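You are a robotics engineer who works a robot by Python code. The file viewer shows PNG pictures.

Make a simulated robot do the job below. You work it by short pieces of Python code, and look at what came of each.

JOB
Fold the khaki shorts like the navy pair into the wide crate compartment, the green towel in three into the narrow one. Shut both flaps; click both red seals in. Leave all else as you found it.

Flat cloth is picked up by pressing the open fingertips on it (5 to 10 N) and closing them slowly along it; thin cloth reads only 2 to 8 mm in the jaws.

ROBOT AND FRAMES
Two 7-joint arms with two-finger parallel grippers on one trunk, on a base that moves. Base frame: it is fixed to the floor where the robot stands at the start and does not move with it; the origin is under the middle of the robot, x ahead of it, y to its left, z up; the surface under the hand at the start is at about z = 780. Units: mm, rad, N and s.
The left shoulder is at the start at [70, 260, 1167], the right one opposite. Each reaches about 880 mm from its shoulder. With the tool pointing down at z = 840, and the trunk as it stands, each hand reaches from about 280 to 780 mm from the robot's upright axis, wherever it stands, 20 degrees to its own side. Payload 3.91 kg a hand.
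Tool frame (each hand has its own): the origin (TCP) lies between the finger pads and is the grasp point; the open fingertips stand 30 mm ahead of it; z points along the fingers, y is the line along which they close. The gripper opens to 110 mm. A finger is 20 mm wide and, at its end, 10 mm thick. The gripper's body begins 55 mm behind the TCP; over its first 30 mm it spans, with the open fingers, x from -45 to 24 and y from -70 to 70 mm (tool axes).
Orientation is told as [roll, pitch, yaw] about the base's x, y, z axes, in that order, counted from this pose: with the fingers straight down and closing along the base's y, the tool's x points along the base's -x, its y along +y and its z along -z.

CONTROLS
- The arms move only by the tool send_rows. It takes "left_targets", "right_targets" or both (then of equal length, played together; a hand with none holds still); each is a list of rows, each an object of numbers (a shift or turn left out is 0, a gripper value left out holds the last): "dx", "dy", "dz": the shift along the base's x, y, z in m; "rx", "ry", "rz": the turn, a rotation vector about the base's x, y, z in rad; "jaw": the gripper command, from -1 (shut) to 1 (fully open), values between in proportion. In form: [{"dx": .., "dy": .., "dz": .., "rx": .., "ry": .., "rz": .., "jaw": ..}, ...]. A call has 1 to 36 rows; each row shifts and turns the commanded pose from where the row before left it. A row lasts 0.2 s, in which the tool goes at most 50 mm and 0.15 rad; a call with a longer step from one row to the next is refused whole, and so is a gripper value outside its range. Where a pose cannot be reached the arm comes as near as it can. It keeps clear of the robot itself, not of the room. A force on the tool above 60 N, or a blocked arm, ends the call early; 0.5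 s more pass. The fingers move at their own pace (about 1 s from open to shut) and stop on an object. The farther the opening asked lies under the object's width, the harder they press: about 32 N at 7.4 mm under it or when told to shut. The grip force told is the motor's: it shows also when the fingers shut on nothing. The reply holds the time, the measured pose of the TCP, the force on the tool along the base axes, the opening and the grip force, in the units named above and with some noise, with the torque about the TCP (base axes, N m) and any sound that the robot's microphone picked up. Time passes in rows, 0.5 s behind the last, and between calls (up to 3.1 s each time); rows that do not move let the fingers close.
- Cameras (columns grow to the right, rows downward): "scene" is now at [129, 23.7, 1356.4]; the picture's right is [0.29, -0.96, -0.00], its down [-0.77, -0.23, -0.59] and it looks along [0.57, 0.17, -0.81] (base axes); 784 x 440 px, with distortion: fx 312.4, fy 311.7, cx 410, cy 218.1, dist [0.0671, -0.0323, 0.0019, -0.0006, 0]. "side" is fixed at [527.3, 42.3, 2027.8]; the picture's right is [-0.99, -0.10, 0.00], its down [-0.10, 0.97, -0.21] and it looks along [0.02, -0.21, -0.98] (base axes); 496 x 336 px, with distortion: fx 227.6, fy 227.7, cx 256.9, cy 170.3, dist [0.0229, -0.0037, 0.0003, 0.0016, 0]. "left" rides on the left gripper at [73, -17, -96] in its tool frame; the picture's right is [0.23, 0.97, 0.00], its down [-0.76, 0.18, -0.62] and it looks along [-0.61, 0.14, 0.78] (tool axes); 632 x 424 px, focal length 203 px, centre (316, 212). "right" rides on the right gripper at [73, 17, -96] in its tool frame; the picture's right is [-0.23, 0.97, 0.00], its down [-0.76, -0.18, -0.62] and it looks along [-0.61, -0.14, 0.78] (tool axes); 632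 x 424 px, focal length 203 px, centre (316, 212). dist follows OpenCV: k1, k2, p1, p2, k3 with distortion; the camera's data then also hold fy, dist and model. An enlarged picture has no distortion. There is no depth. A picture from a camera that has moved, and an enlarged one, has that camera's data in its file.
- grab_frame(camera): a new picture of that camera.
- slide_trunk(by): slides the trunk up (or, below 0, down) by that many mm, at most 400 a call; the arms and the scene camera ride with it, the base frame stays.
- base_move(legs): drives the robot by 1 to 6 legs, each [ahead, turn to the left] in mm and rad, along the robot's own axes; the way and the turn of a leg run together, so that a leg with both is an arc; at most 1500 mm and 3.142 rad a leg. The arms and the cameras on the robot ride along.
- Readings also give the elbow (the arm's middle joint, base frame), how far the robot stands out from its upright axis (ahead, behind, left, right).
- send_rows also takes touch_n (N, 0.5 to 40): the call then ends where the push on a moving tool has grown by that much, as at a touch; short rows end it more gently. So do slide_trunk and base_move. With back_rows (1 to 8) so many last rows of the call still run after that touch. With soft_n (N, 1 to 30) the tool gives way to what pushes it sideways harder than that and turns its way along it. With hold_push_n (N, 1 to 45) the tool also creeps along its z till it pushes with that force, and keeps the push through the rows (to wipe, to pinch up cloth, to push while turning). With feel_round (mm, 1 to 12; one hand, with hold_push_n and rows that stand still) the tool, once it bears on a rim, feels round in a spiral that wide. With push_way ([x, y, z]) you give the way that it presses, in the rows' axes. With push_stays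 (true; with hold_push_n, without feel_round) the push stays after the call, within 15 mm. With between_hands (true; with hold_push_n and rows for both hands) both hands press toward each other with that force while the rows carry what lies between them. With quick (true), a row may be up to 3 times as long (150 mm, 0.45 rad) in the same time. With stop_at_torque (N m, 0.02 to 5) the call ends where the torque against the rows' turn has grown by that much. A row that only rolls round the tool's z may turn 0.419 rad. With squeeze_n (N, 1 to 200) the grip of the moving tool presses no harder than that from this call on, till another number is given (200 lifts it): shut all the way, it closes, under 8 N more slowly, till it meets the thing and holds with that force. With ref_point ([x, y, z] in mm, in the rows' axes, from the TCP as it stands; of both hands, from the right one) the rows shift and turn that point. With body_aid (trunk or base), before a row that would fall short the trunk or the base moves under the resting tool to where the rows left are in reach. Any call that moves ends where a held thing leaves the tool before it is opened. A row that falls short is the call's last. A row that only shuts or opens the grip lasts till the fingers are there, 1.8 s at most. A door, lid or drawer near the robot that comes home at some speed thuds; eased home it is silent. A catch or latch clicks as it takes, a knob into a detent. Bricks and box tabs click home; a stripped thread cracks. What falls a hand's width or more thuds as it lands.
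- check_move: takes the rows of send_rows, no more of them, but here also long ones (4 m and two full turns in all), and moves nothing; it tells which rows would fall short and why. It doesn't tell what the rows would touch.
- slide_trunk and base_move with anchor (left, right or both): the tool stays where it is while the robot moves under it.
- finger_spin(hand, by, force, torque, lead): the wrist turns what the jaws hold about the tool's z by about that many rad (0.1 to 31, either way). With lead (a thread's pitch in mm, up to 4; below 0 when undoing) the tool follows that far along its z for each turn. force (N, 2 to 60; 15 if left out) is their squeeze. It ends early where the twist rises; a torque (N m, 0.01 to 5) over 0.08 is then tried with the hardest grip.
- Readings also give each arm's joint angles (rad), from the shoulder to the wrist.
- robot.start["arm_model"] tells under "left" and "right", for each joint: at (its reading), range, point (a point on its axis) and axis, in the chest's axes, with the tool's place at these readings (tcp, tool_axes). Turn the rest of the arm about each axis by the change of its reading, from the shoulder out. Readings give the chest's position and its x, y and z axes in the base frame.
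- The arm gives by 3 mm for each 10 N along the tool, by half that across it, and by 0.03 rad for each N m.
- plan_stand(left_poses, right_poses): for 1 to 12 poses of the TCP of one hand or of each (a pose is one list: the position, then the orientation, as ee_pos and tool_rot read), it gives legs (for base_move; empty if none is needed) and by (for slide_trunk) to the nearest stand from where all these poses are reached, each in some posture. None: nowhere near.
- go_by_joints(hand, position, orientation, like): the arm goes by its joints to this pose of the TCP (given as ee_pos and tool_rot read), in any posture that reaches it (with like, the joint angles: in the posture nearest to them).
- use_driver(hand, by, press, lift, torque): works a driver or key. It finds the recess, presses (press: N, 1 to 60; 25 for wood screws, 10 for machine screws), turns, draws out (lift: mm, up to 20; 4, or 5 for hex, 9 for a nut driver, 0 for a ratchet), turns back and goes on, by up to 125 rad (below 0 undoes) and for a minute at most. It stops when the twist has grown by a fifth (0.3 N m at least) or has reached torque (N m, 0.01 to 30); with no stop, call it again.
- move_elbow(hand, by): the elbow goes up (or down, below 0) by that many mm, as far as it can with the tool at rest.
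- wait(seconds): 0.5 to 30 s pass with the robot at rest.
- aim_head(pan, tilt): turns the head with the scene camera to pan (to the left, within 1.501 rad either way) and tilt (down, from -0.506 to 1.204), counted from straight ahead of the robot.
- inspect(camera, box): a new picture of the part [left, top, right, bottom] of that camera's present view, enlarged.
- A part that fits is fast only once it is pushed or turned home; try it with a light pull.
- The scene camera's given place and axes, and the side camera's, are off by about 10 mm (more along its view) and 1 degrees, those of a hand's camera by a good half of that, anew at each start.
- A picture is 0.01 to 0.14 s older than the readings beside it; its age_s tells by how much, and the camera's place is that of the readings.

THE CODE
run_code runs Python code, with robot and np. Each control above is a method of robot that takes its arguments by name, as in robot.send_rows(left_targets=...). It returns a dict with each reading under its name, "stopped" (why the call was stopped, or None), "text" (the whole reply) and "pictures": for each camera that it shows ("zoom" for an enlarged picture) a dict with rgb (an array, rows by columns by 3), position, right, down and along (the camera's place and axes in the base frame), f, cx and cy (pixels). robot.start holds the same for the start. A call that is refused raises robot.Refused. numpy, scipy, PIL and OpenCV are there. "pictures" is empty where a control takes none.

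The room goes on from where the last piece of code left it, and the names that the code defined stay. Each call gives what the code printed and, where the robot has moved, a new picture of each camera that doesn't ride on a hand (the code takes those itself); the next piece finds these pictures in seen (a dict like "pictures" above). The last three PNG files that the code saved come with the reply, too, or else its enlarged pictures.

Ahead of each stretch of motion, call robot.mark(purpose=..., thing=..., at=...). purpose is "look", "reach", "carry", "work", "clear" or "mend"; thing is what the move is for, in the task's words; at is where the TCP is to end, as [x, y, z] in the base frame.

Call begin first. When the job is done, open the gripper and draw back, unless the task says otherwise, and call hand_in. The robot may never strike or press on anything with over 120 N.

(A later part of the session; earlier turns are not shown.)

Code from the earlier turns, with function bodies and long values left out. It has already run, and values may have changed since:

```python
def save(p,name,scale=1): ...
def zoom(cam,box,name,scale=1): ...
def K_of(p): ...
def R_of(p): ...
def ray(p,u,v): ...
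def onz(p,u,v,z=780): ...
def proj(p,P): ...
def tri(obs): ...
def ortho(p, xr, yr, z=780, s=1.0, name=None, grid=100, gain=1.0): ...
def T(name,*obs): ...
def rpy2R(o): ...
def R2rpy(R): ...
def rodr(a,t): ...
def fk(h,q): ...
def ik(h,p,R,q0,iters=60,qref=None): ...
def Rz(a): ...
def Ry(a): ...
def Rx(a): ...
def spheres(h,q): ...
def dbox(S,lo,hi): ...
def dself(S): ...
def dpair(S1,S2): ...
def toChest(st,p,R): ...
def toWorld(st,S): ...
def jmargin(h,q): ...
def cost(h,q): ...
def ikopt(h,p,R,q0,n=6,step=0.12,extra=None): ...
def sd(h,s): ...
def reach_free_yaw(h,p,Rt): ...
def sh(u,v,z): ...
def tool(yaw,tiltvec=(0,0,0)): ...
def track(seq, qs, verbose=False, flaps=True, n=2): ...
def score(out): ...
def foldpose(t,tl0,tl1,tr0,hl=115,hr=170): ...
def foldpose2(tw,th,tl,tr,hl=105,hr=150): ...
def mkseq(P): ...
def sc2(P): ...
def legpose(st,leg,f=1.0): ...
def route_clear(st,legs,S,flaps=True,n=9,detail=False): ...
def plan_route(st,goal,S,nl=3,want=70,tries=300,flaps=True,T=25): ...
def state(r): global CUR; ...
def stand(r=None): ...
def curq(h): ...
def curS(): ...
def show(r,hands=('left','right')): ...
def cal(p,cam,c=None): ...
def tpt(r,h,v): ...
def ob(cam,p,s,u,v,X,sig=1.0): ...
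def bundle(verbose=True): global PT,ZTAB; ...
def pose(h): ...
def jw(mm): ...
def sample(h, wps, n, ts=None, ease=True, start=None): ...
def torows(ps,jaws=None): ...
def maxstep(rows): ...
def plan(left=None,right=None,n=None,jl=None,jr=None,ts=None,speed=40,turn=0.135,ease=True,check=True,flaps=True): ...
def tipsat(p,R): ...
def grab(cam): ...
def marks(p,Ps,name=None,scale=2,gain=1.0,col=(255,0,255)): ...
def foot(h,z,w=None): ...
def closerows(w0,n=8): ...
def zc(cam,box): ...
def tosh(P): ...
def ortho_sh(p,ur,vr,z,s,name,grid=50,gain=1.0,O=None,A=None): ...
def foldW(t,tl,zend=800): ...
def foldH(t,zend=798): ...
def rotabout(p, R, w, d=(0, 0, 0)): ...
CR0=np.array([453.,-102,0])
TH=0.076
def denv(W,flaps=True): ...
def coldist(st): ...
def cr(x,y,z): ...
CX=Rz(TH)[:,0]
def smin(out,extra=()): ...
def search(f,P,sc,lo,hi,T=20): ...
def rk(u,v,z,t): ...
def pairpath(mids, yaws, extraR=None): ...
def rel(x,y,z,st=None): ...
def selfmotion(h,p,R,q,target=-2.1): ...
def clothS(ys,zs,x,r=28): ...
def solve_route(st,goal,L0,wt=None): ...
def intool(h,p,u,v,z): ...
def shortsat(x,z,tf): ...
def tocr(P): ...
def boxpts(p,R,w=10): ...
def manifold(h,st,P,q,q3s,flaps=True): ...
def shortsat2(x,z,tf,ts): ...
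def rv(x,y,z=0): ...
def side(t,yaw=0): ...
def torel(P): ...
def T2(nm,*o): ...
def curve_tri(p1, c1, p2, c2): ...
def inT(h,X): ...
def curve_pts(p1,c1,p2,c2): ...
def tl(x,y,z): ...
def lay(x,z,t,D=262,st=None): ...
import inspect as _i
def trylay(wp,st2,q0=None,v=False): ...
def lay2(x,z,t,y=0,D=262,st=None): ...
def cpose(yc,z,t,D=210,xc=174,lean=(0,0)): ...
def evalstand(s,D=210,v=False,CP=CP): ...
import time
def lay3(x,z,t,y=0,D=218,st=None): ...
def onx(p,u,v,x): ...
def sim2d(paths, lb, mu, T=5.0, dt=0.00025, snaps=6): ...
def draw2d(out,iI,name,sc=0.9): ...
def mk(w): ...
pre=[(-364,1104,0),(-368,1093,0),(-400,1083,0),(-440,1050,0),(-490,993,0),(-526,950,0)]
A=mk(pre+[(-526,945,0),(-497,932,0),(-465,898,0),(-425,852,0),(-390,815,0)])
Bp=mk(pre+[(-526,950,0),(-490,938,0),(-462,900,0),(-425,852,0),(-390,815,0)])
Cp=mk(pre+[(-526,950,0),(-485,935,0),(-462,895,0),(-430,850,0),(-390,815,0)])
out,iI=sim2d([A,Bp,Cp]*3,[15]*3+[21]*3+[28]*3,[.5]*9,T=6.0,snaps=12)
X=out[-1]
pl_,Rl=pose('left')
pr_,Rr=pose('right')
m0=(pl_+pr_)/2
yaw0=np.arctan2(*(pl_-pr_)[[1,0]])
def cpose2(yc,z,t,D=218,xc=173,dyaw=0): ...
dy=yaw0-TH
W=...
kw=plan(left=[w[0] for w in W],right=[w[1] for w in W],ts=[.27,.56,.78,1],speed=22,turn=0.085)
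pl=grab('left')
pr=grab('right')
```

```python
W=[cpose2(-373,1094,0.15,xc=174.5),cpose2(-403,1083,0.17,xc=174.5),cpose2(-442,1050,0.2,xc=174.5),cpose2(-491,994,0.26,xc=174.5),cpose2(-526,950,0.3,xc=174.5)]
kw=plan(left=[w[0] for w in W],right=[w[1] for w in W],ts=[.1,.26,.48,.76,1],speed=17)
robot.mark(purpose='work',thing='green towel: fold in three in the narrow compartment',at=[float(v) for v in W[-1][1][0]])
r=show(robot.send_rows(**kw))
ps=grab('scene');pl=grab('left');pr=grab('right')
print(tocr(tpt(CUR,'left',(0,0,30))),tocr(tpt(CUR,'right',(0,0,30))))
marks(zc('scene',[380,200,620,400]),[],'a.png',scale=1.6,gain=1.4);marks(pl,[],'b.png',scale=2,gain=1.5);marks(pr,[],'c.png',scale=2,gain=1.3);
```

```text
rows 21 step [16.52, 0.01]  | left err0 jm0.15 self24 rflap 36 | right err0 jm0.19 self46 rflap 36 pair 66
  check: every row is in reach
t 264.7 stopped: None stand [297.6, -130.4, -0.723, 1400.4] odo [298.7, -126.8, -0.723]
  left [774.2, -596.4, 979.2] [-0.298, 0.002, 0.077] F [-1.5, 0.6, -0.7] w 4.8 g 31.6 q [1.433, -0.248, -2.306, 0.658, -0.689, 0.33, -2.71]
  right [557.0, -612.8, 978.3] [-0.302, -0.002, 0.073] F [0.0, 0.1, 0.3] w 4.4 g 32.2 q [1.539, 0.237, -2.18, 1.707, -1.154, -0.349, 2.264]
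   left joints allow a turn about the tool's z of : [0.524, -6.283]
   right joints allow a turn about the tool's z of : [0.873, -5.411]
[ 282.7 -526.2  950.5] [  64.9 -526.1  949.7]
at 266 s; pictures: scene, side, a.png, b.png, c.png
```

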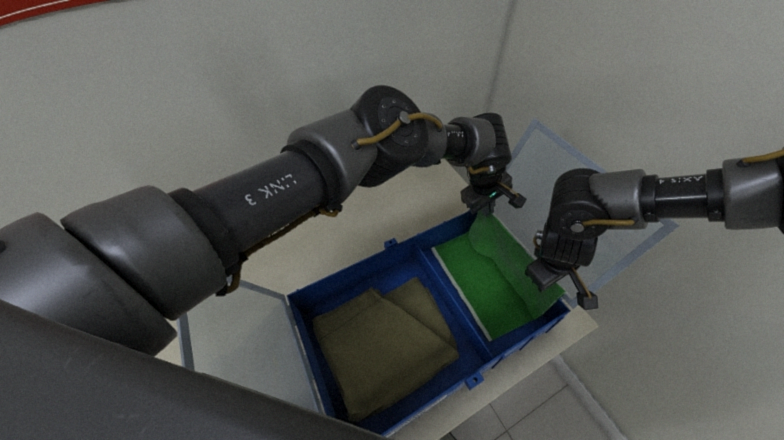

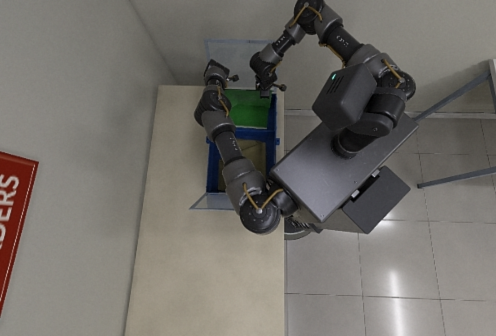

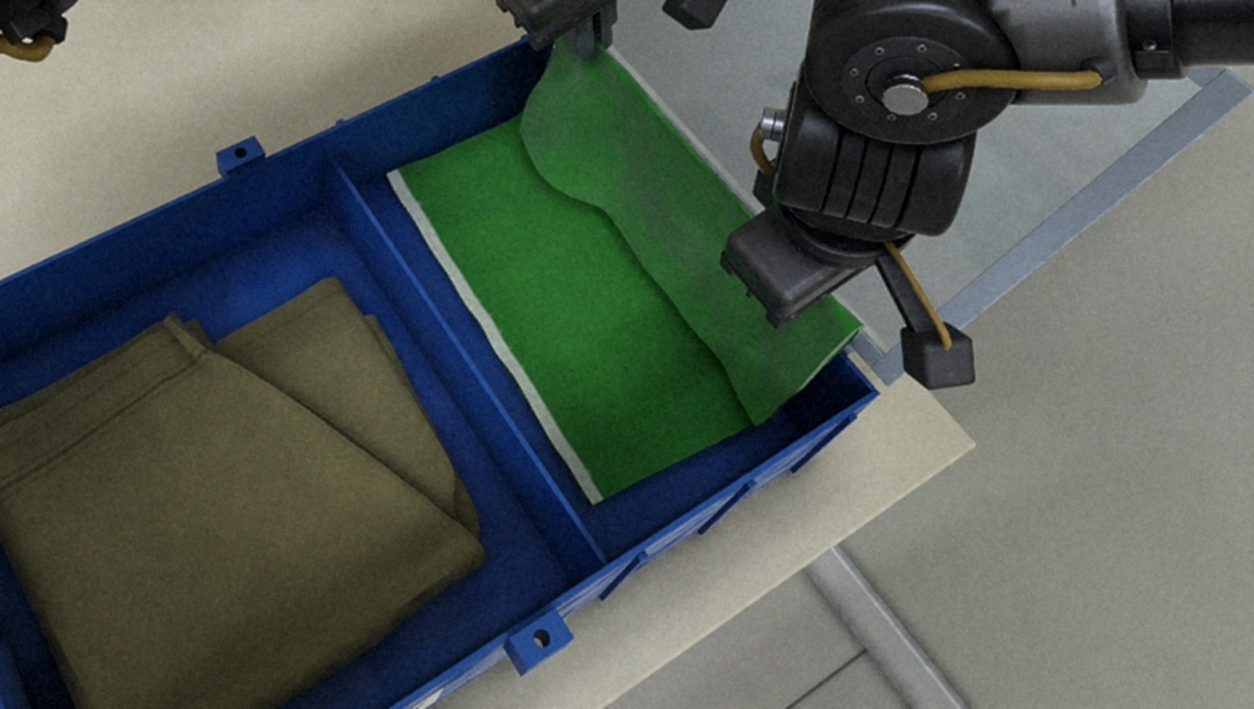

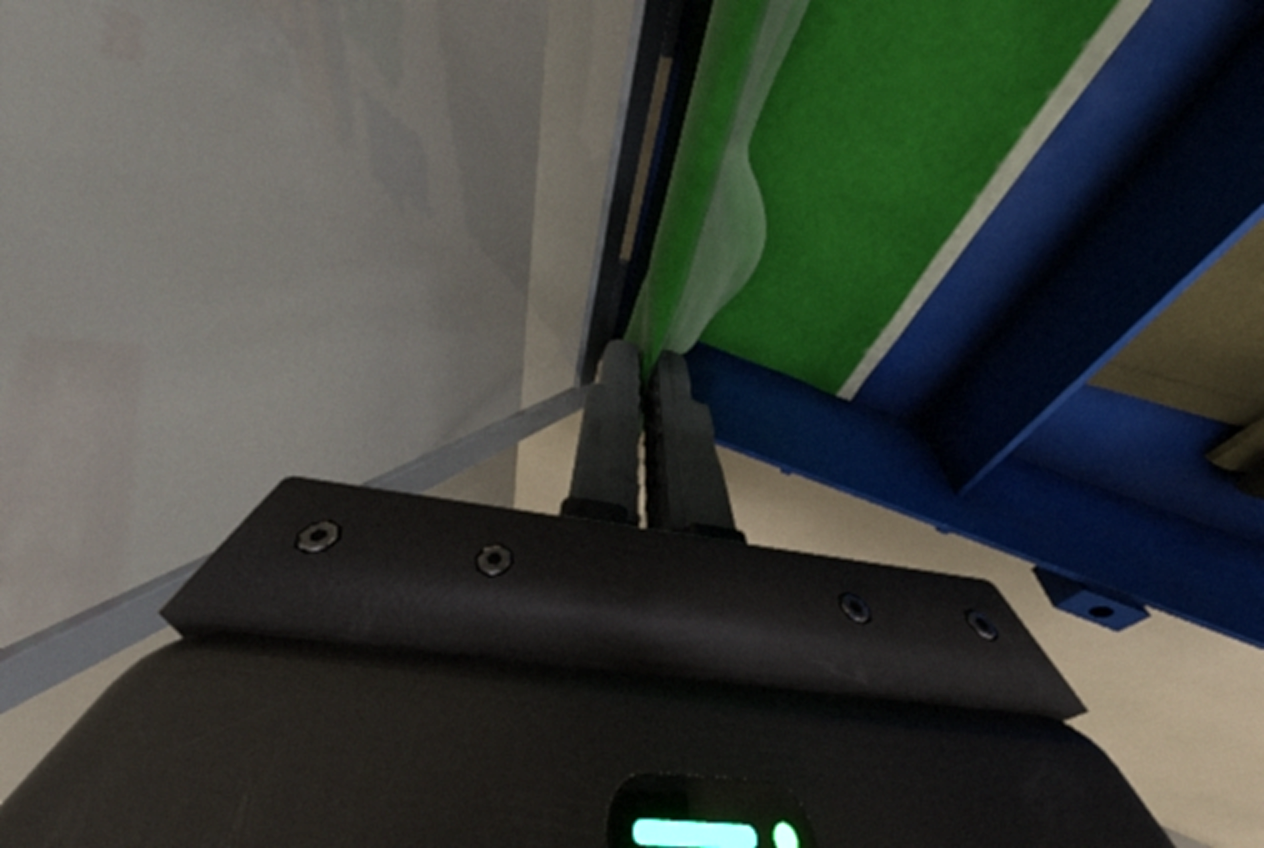

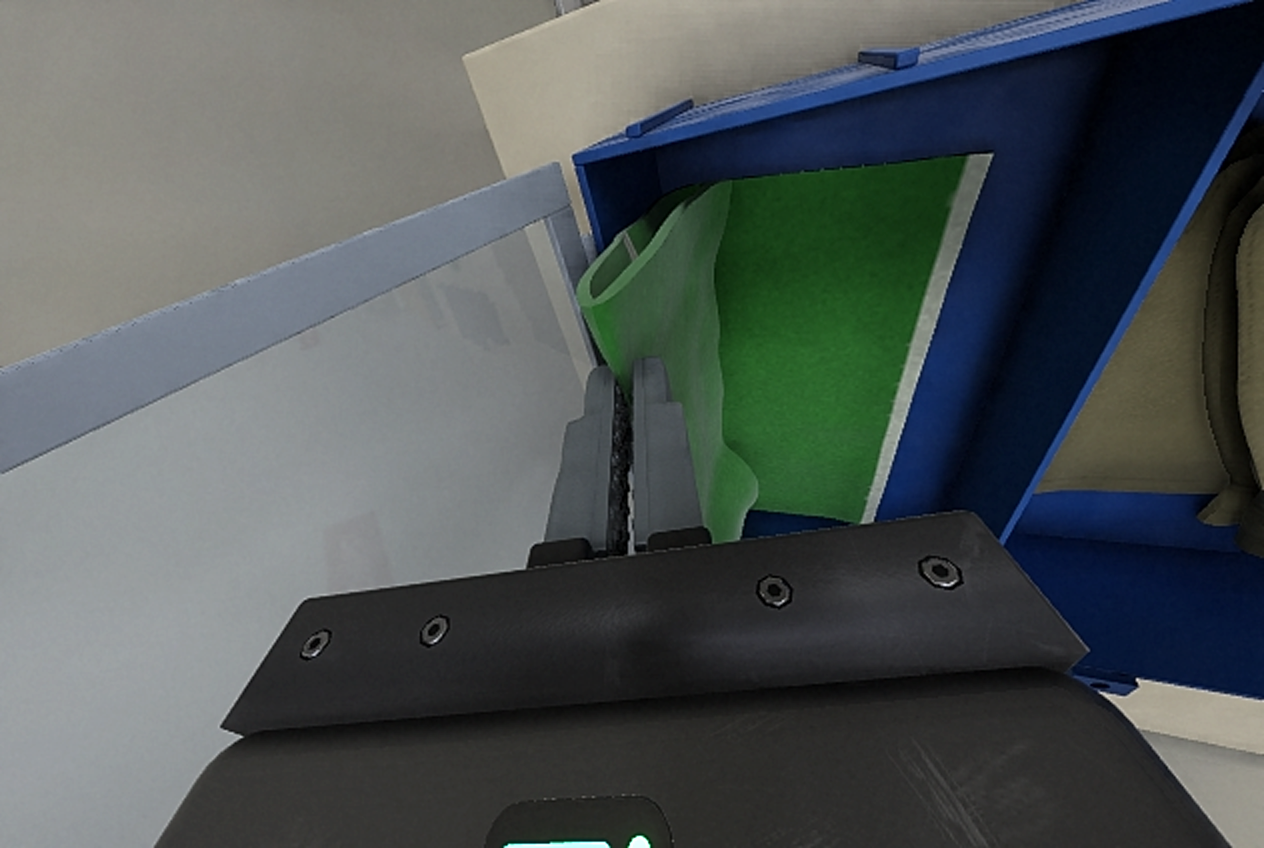

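```python
print('O near',tocr(onz(pr,994/2,153/2,788)),'O far',tocr(onz(pr,871/2,523/2,788)),tocr(onz(pl,850/2,400/2,788)))
print('O near side',tocr(onz(pr,735/2,179/2,788)),'far side',tocr(onz(pl,700/2,343/2,788)),tocr(onz(pr,750/2,511/2,788)))
za=zc('scene',[380,200,620,400])
sc=1.6
print('I near corner',tocr(tri([(pr,731/2,181/2),(za,755/sc,426/sc)])[0]) if True else 0)
ortho_sh(pr,(-30,380),(-600,-300),788,2.2,'a.png',O=CR0[:2],A=TH,gain=1.3);
ortho_sh(za,(-30,380),(-600,-300),788,2.2,'b.png',O=CR0[:2],A=TH,gain=1.3);
```

```text
O near [  47.7 -384.3  788. ] O far [ 342.1 -401.4  788. ] [ 341.9 -399.7  788. ]
O near side [  37.1 -504.9  788. ] far side [ 338.5 -514.   788. ] [ 340.6 -510.8  788. ]
I near corner [  29.7 -502.1  826.7]
at 266 s; pictures: a.png, b.png
```

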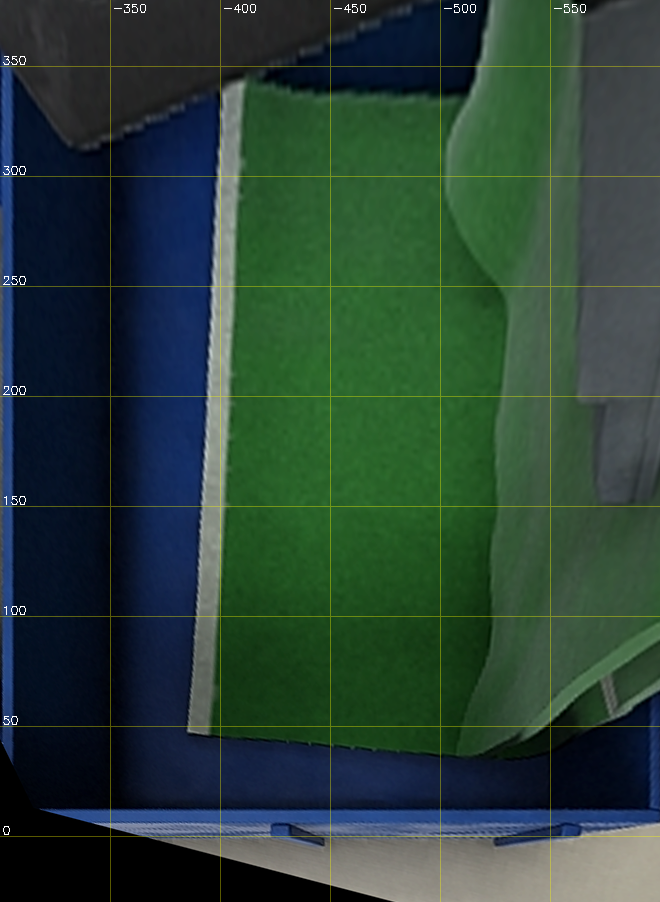

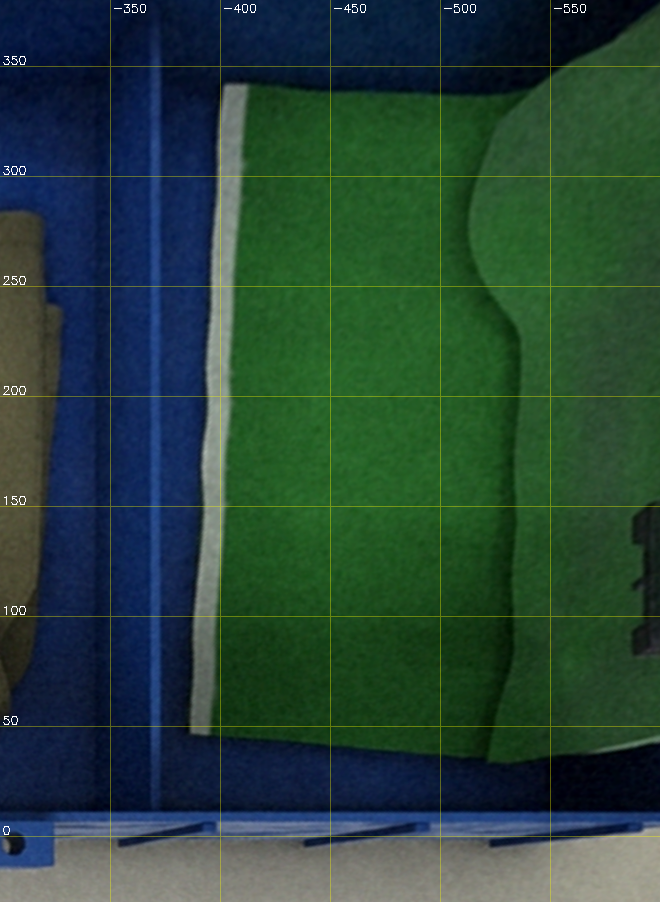

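```python
W=[cpose2(-499,938,0.3,xc=178,dyaw=-0.015),cpose2(-472,910,0.28,xc=181,dyaw=-0.03),cpose2(-452,884,0.26,xc=183,dyaw=-0.035)]
kw=plan(left=[w[0] for w in W],right=[w[1] for w in W],ts=[.33,.68,1],speed=14)
robot.mark(purpose='work',thing='green towel: fold in three in the narrow compartment',at=[float(v) for v in W[-1][1][0]])
r=show(robot.send_rows(**kw))
ps=grab('scene');pl=grab('left');pr=grab('right')
print(tocr(tpt(CUR,'left',(0,0,30))),tocr(tpt(CUR,'right',(0,0,30))))
marks(zc('scene',[400,210,600,380]),[],'a.png',scale=1.6,gain=1.4);marks(pl,[],'b.png',scale=2,gain=1.5);marks(zc('right',[200,20,500,260]),[],'c.png',scale=2,gain=1.5);
```

```text
rows 12 step [12.99, 0.01]  | left err0 jm0.17 self26 crate 36 | right err0 jm0.30 self53 rflap 40 pair 66
  check: every row is in reach
t 269.0 stopped: None stand [297.9, -129.9, -0.723, 1400.5] odo [298.7, -126.8, -0.723]
  left [778.9, -526.2, 912.8] [-0.264, 0.0, 0.042] F [-1.6, 0.0, -0.7] w 4.8 g 32.2 q [1.377, -0.089, -2.309, 0.913, -0.614, 0.147, -2.73]
  right [560.7, -534.8, 913.6] [-0.269, 0.003, 0.042] F [0.5, 0.0, 0.0] w 4.4 g 32.2 q [1.37, 0.087, -2.171, 1.616, -1.162, -0.415, 2.388]
   left joints allow a turn about the tool's z of : [0.349, -6.283]
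   right joints allow a turn about the tool's z of : [0.698, -5.585]
[ 292.5 -455.5  883.8] [  74.2 -447.7  884.7]
at 269 s; pictures: scene, side, a.png, b.png, c.png
```

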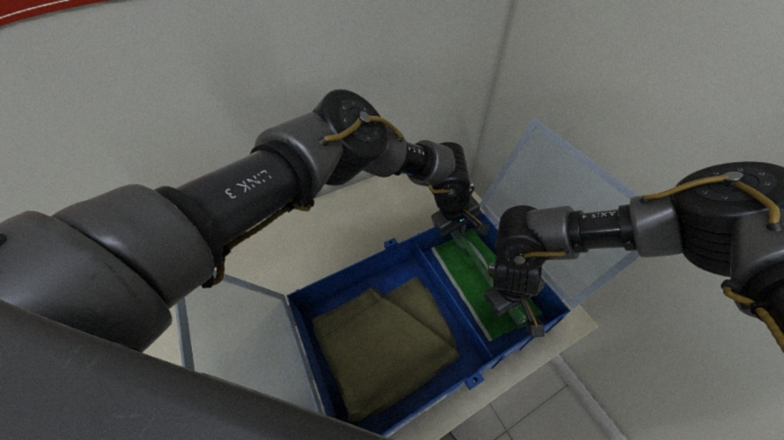

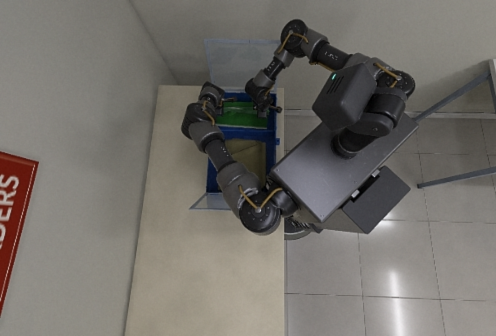

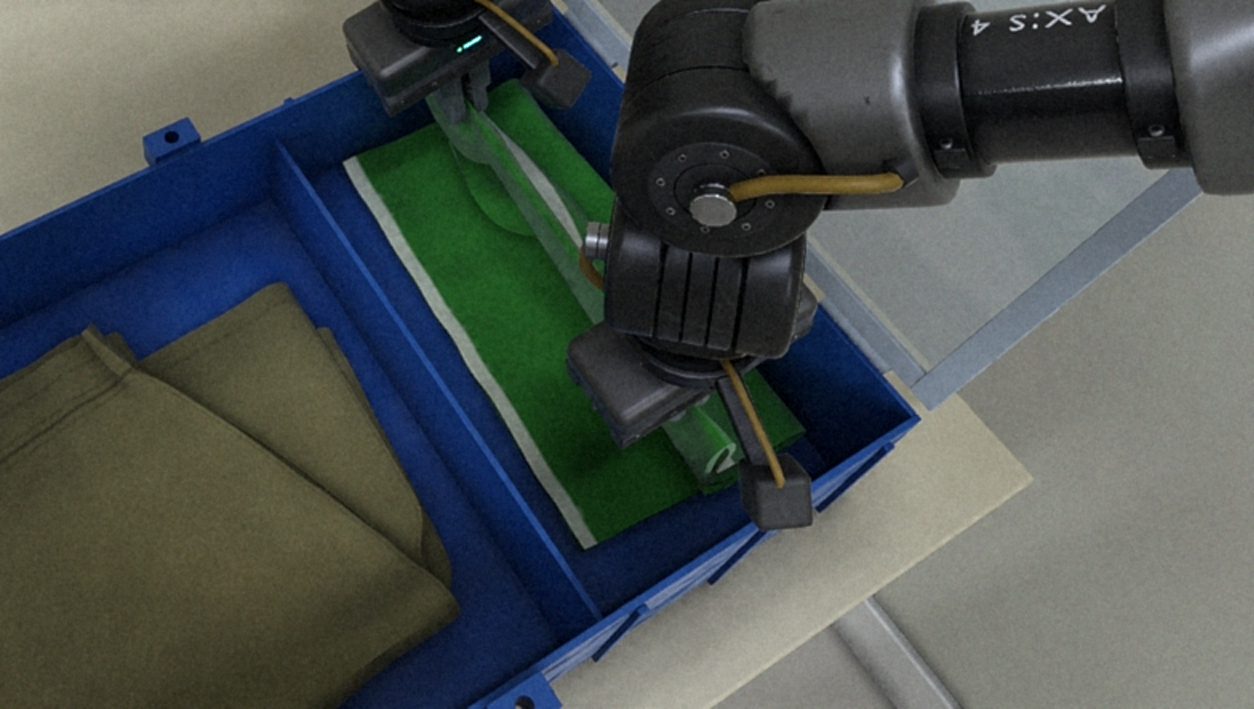

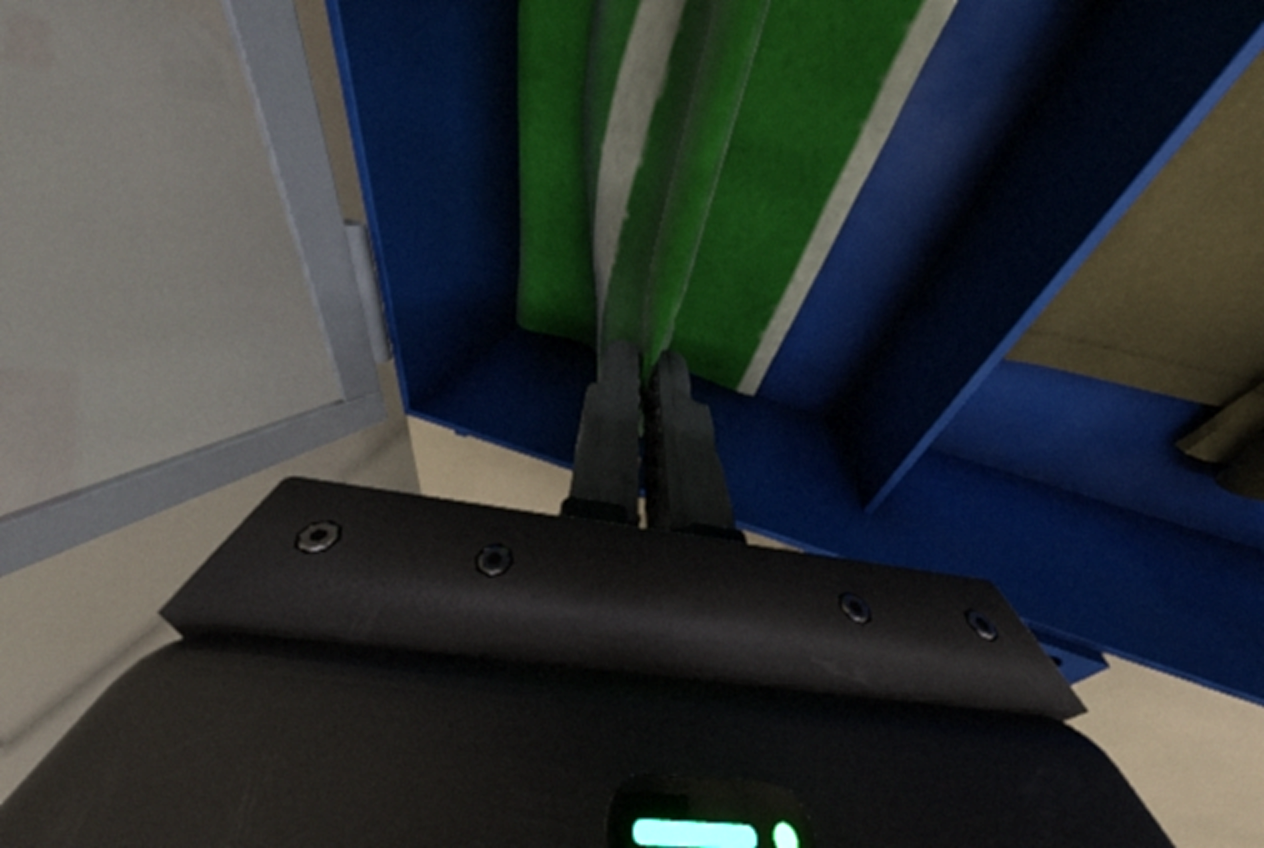

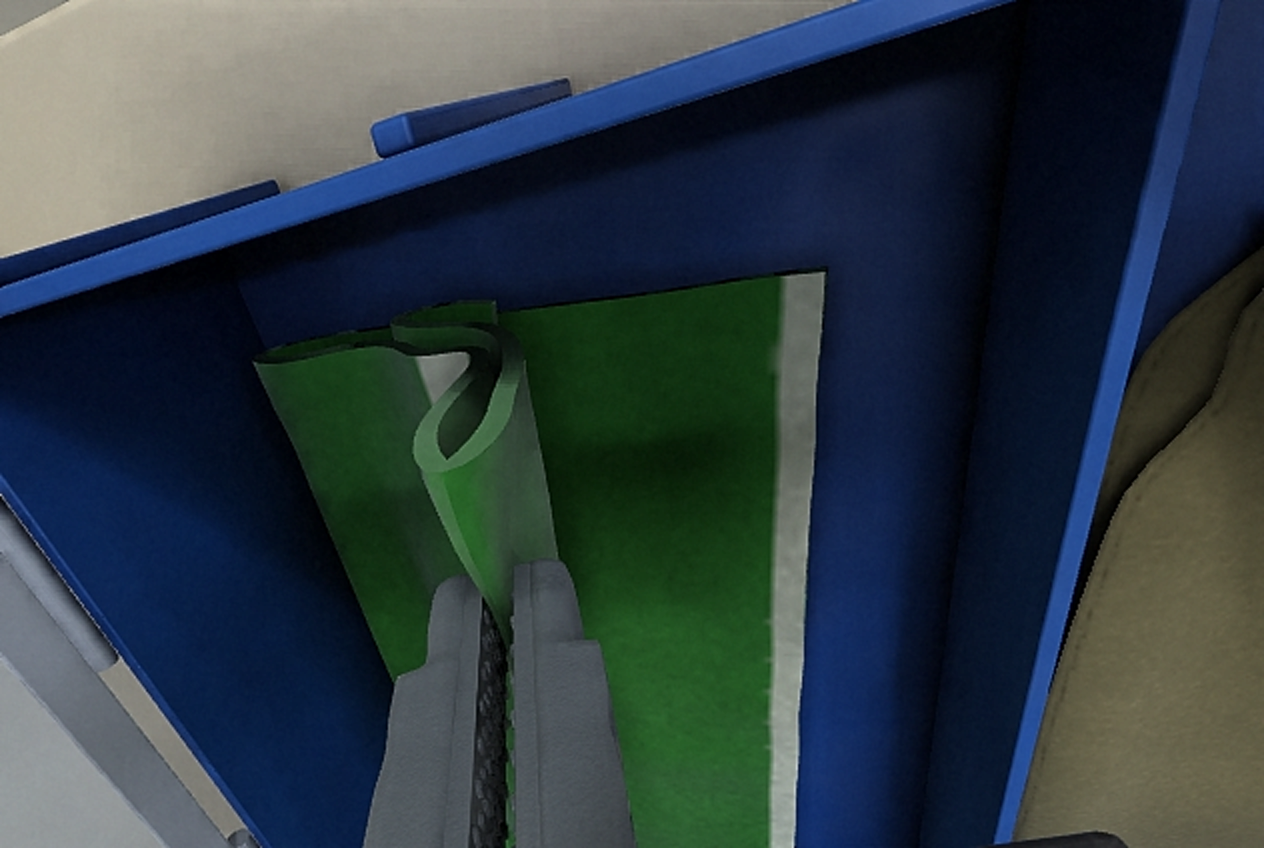

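```python
src=_i.getsource(sim2d).replace("def sim2d(paths,lb,mu,T=5.0,dt=2.5e-4,snaps=6):","def sim2e(paths,lb,mu,flare,T=5.0,dt=2.5e-4,snaps=6,muc=0.8):")
src=src.replace("F-=6*V","F-=4*V; F[:,:9,0]+=np.array(flare)[:,None]*g*np.clip((X[:,:9,1]-792)/20,0,1)")
src=src.replace("np.interp(tt,P[:,0]*T,P[:,k])","gaussian_filter1d(np.interp(tt,P[:,0],P[:,k]),0.06/dt,mode='nearest')").replace("-0.6*fn,0.6*fn","-muc*fn,muc*fn")
from scipy.ndimage import gaussian_filter1d
exec(src)
base=[(0,-391,1104,0),(.3,-393,1093,0),(.7,-425,1083,0),(1.1,-462,1050,0),(1.6,-500,994,0),(2.1,-526,950,0),(2.6,-499,938,0),(3.0,-472,910,0),(3.4,-452,884,0)]
def mend(ys,zs,rows,dtr=0.2):
    P=list(base)+[(3.9,-475,930,0),(4.3,ys,zs,0),(5.0,ys,zs,0)]; t=5.0
    for y,z in rows: t+=dtr; P.append((t,y,z,0))
    P+=[(t+.6,-415,850,0),(t+1.1,-386,815,0)]
    return np.array(P,float)
PM=[mend(-520,942,[(-480,918),(-450,890)]),mend(-530,940,[(-490,918),(-460,895)]),mend(-530,940,[(-485,922),(-445,900)]),mend(-520,935,[(-490,922),(-460,910),(-440,890)])]
t0=time.time()
cases=[(lb,fl) for lb in (16,21) for fl in (0.1,0.3)]
out,iI=sim2e([P for P in PM for c in cases],[c[0] for P in PM for c in cases],[.5]*16,[c[1] for P in PM for c in cases],T=7.0,snaps=70)
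print(time.time()-t0)
draw2d([out[i] for i in (20,33,49,51,52,53,55,69)],iI,'a.png',sc=0.55)
X=out[-1]; print(np.round(np.c_[X[:,-1,0],X[:,iI+1:,0].min(1),X[:,0,0],X[:,:iI,0].min(1)]))
```

```text
10.150758266448975
[[-388. -537. -501. -501.]
 [-389. -537. -476. -476.]
 [-390. -537. -504. -504.]
 [-390. -539. -480. -480.]
 [-385. -534. -502. -502.]
 [-386. -535. -482. -482.]
 [-387. -535. -508. -508.]
 [-388. -535. -484. -484.]
 [-388. -536. -492. -492.]
 [-388. -536. -481. -481.]
 [-389. -536. -503. -503.]
 [-389. -536. -489. -489.]
 [-387. -536. -497. -497.]
 [-388. -536. -480. -480.]
 [-389. -537. -503. -503.]
 [-390. -538. -482. -482.]]
at 269 s; pictures: a.png
```

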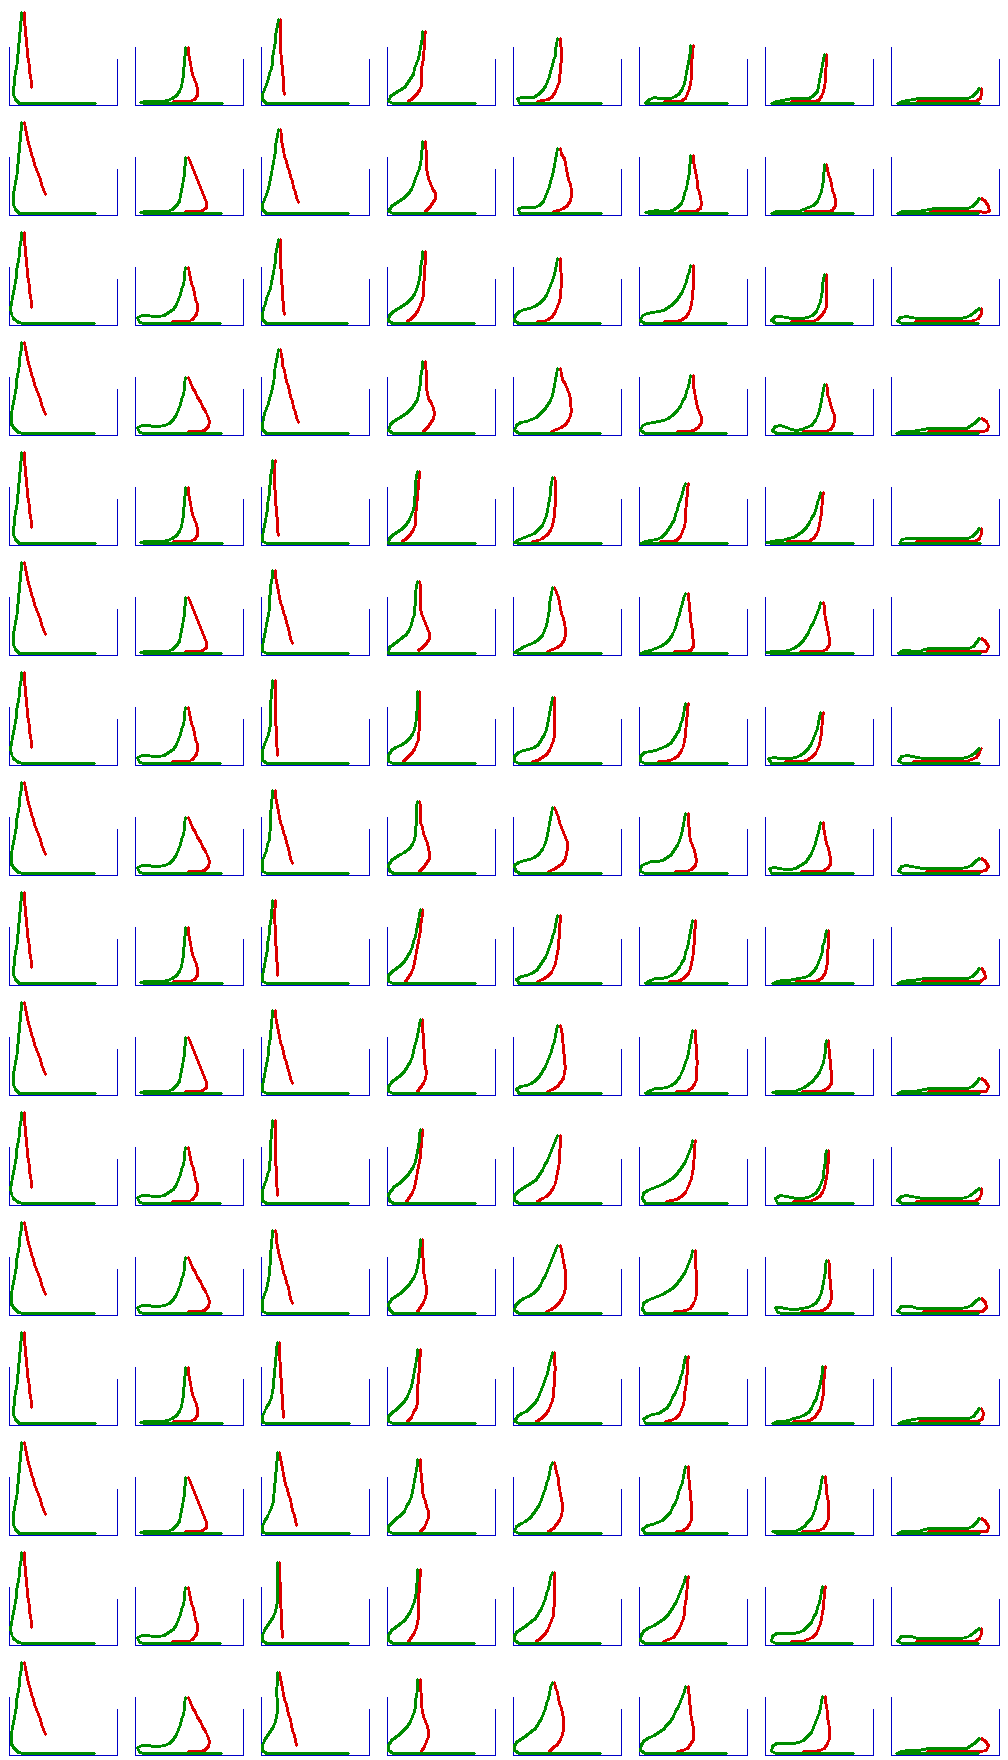

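```python
W=[cpose2(-468,922,0.3,xc=182,dyaw=-0.03),cpose2(-496,948,0.36,xc=181,dyaw=-0.02),cpose2(-537,946,0.44,xc=180,dyaw=-0.015)]
kw=plan(left=[w[0] for w in W],right=[w[1] for w in W],ts=[.33,.64,1],speed=16)
```

```text
rows 11 step [15.6, 0.02]  | left err0 jm0.22 self32 rflap 25 | right err0 jm0.27 self53 rflap 28 pair 66
  check: every row is in reach
at 269 s; pictures: scene, side
```

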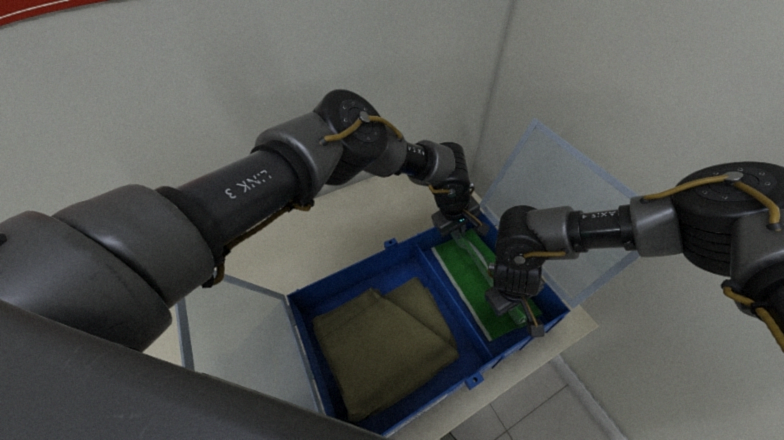

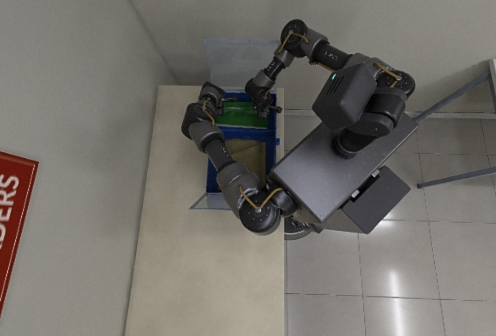

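```python
robot.mark(purpose='mend',thing='green towel: free the turned-back end',at=[float(v) for v in W[-1][1][0]])
r=show(robot.send_rows(**kw))
ps=grab('scene');pl=grab('left');pr=grab('right')
print(tocr(tpt(CUR,'left',(0,0,30))),tocr(tpt(CUR,'right',(0,0,30))))
za=zc('scene',[420,200,600,350]); zb=zc('right',[250,40,490,280]); zl=zc('left',[250,0,490,220])
marks(za,[],'a.png',scale=1.6,gain=1.6);marks(zl,[],'b.png',scale=2,gain=1.8);marks(zb,[],'c.png',scale=2,gain=1.7);
```

```text
t 272.1 stopped: None stand [298.1, -129.6, -0.723, 1401.2] odo [298.7, -126.8, -0.723]
  left [781.0, -604.5, 973.3] [-0.442, 0.0, 0.059] F [-1.0, 0.3, -0.6] w 4.8 g 32.6 q [1.419, -0.159, -2.257, 0.78, -0.545, 0.173, -2.724]
  right [563.9, -618.0, 972.6] [-0.433, 0.003, 0.058] F [0.0, -0.2, 0.0] w 4.4 g 31.0 q [1.506, 0.161, -2.199, 1.656, -1.243, -0.435, 2.353]
   left joints allow a turn about the tool's z of : [0.524, -6.283]
   right joints allow a turn about the tool's z of : [0.698, -5.411]
[ 288.7 -538.8  946.2] [  71.1 -535.5  945.4]
at 273 s; pictures: scene, side, a.png, b.png, c.png
```

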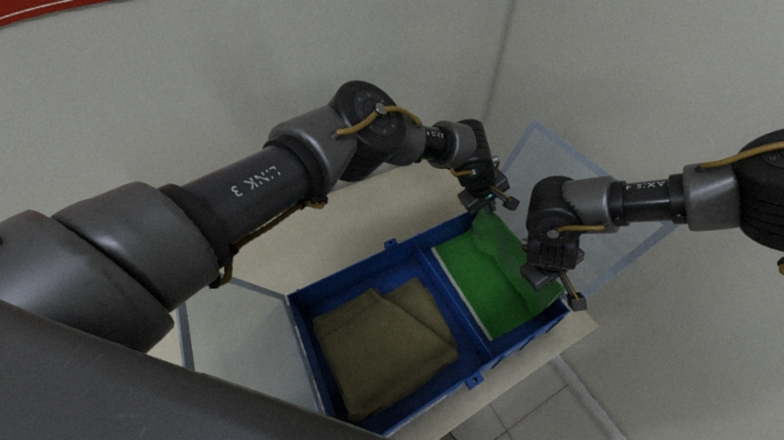

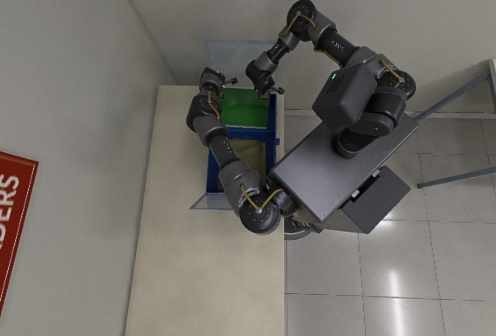

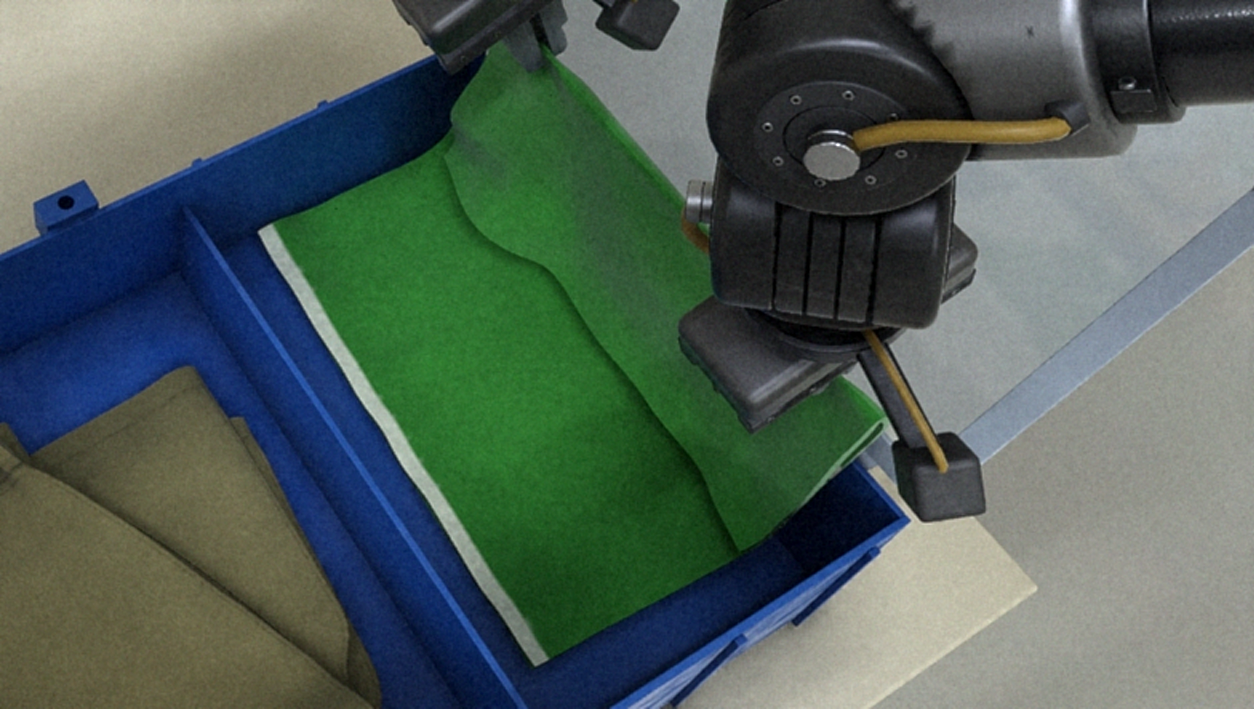

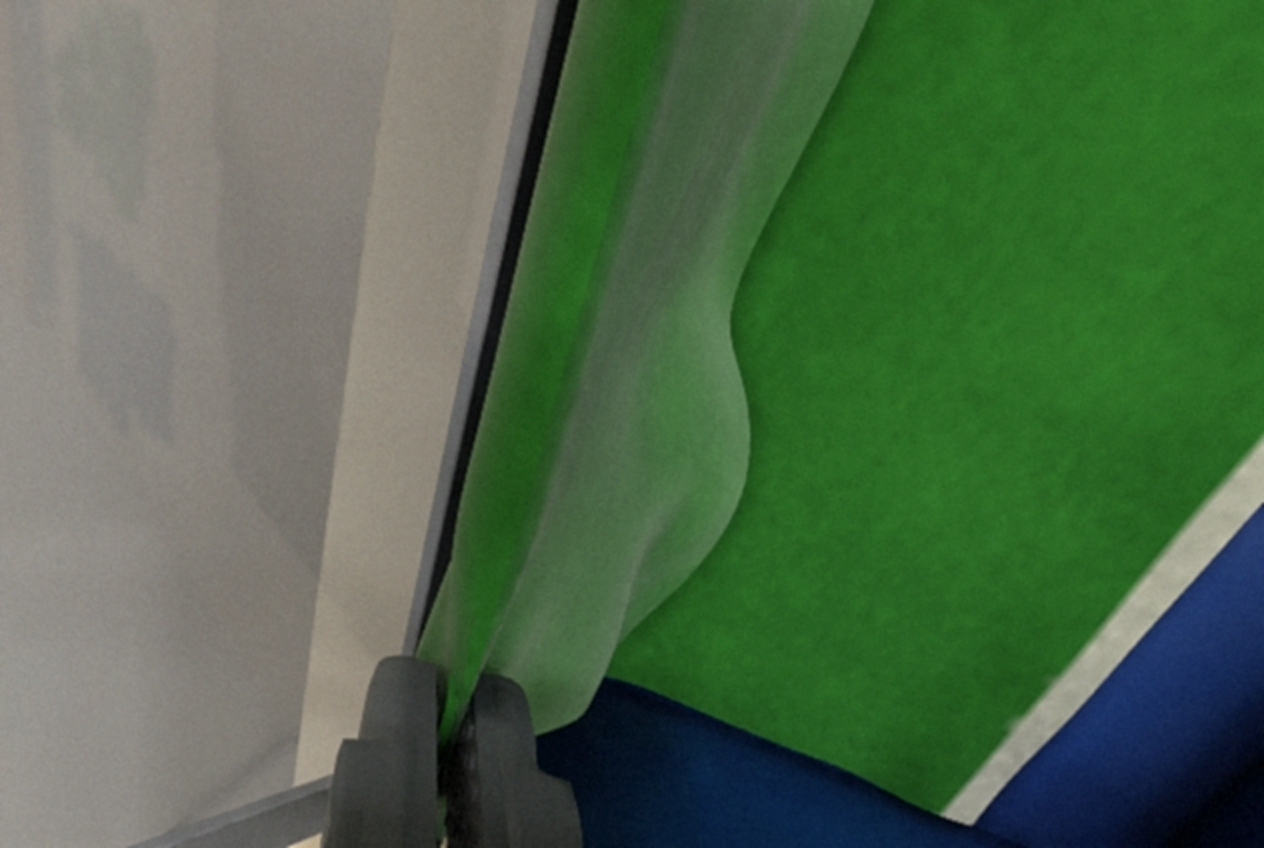

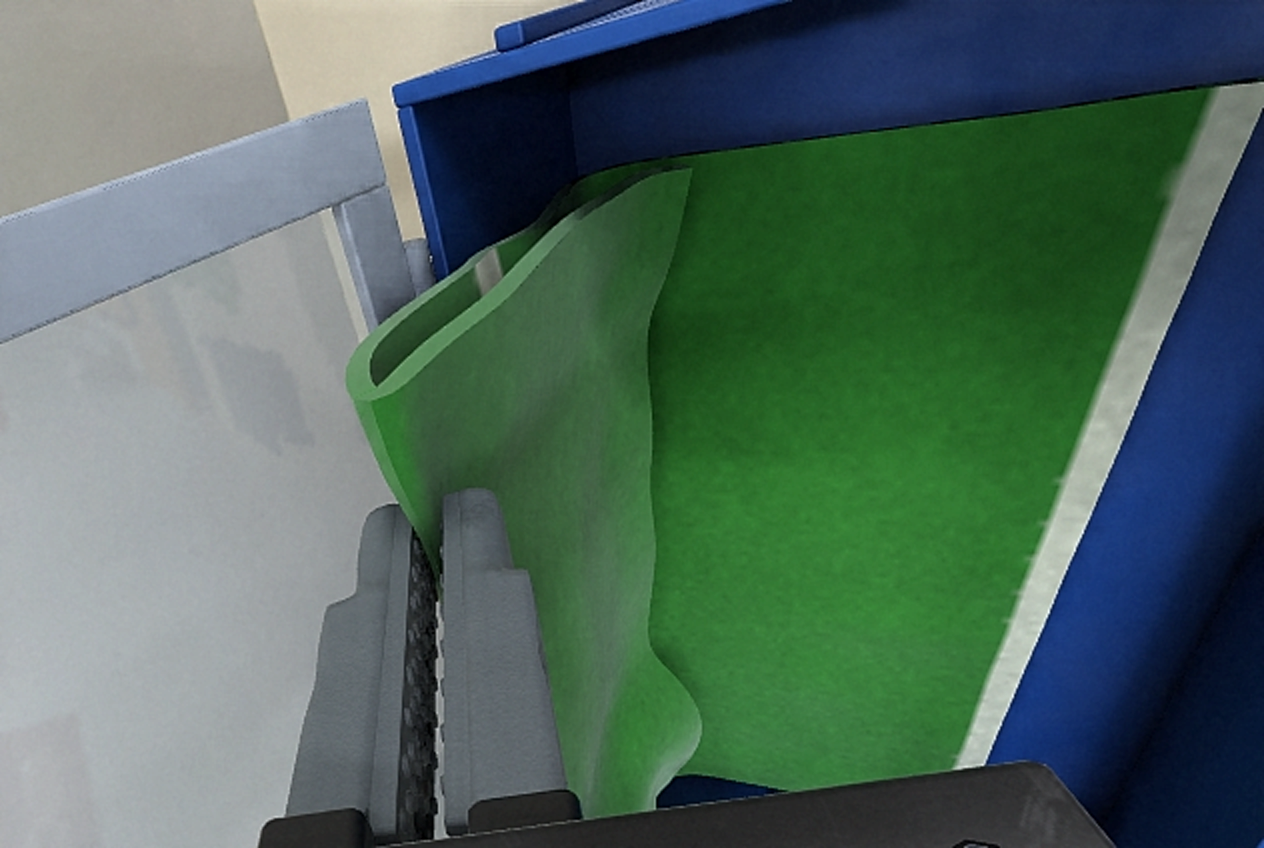

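```python
def T3(*o):
    X,res=tri(list(o)); return np.round(tocr(X)),np.round(res,1)
print('corner',T3((za,738/1.6,549/1.6),(zb,346,84)))
print('infl',T3((za,703/1.6,470/1.6),(zb,325,165)))
print('notch',T3((za,549/1.6,268/1.6),(zb,325,321),(zl,365.5,162)))
print('apex',T3((za,480/1.6,232/1.6),(zb,351,362),(zl,375,222)))
print('far',T3((za,446/1.6,155/1.6),(zl,311,320)))
print('O end',tocr(onz(za,535/1.6,665/1.6,788)),tocr(onz(za,258/1.6,231/1.6,788)))
```

```text
corner (array([  37., -508.,  818.]), array([0.2, 0.2]))
infl (array([  80., -522.,  818.]), array([0.1, 0.1]))
notch (array([ 226., -533.,  806.]), array([1.5, 0.5, 2. ]))
apex (array([ 255., -510.,  822.]), array([5.9, 1.5, 6.9]))
far (array([ 319., -527.,  809.]), array([1.8, 1.8]))
O end [  46.3 -389.1  788. ] [ 341.  -401.7  788. ]
at 273 s; pictures: none, as the robot has not moved
```

```python
def direct(W,j=None):
    PS={h:[pose(h)]+[w[i] for w in W] for i,h in enumerate(('left','right'))}
    return {h+'_targets':torows(PS[h],j) for h in PS}
W=[cpose2(-501,918,0.41,xc=181,dyaw=-0.02),cpose2(-461,906,0.37,xc=182,dyaw=-0.025),cpose2(-449,886,0.34,xc=183,dyaw=-0.03),cpose2(-440,870,0.31,xc=183,dyaw=-0.03),cpose2(-434,861,0.3,xc=184,dyaw=-0.03)]
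kw=direct(W); print([maxstep(v) for v in kw.values()],robot.check_move(**kw)['text'])
robot.mark(purpose='work',thing='green towel: fold in three in the narrow compartment',at=[float(v) for v in W[-1][1][0]])
r=show(robot.send_rows(**kw))
print(tocr(tpt(CUR,'left',(0,0,30))),tocr(tpt(CUR,'right',(0,0,30))))
za=zc('scene',[410,210,590,360]); zb=zc('right',[200,50,480,280]); zl=zc('left',[220,0,460,220])
marks(za,[],'a.png',scale=1.6,gain=1.6);marks(zl,[],'b.png',scale=2,gain=1.8);marks(zb,[],'c.png',scale=2,gain=1.8);
```

```text
[(np.float64(44.49671758949985), np.float64(0.04031124739544024)), (np.float64(45.1132523526391), np.float64(0.04031124739544024))] every row is in reach
t 275.3 stopped: None stand [297.8, -130.1, -0.723, 1400.4] odo [298.7, -126.8, -0.723]
  left [779.1, -507.4, 890.0] [-0.302, 0.002, 0.051] F [-1.8, -0.2, -0.4] w 4.8 g 31.9 q [1.344, -0.03, -2.313, 0.991, -0.543, 0.056, -2.73]
  right [560.5, -517.0, 889.9] [-0.304, -0.004, 0.051] F [0.7, -0.3, -0.1] w 4.4 g 31.8 q [1.311, 0.028, -2.199, 1.566, -1.166, -0.469, 2.419]
   left joints allow a turn about the tool's z of : [0.349, -6.283]
   right joints allow a turn about the tool's z of : [0.698, -5.585]
[ 294.1 -437.9  861.4] [  75.6 -430.9  861.3]
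at 275 s; pictures: scene, side, a.png, b.png, c.png
```

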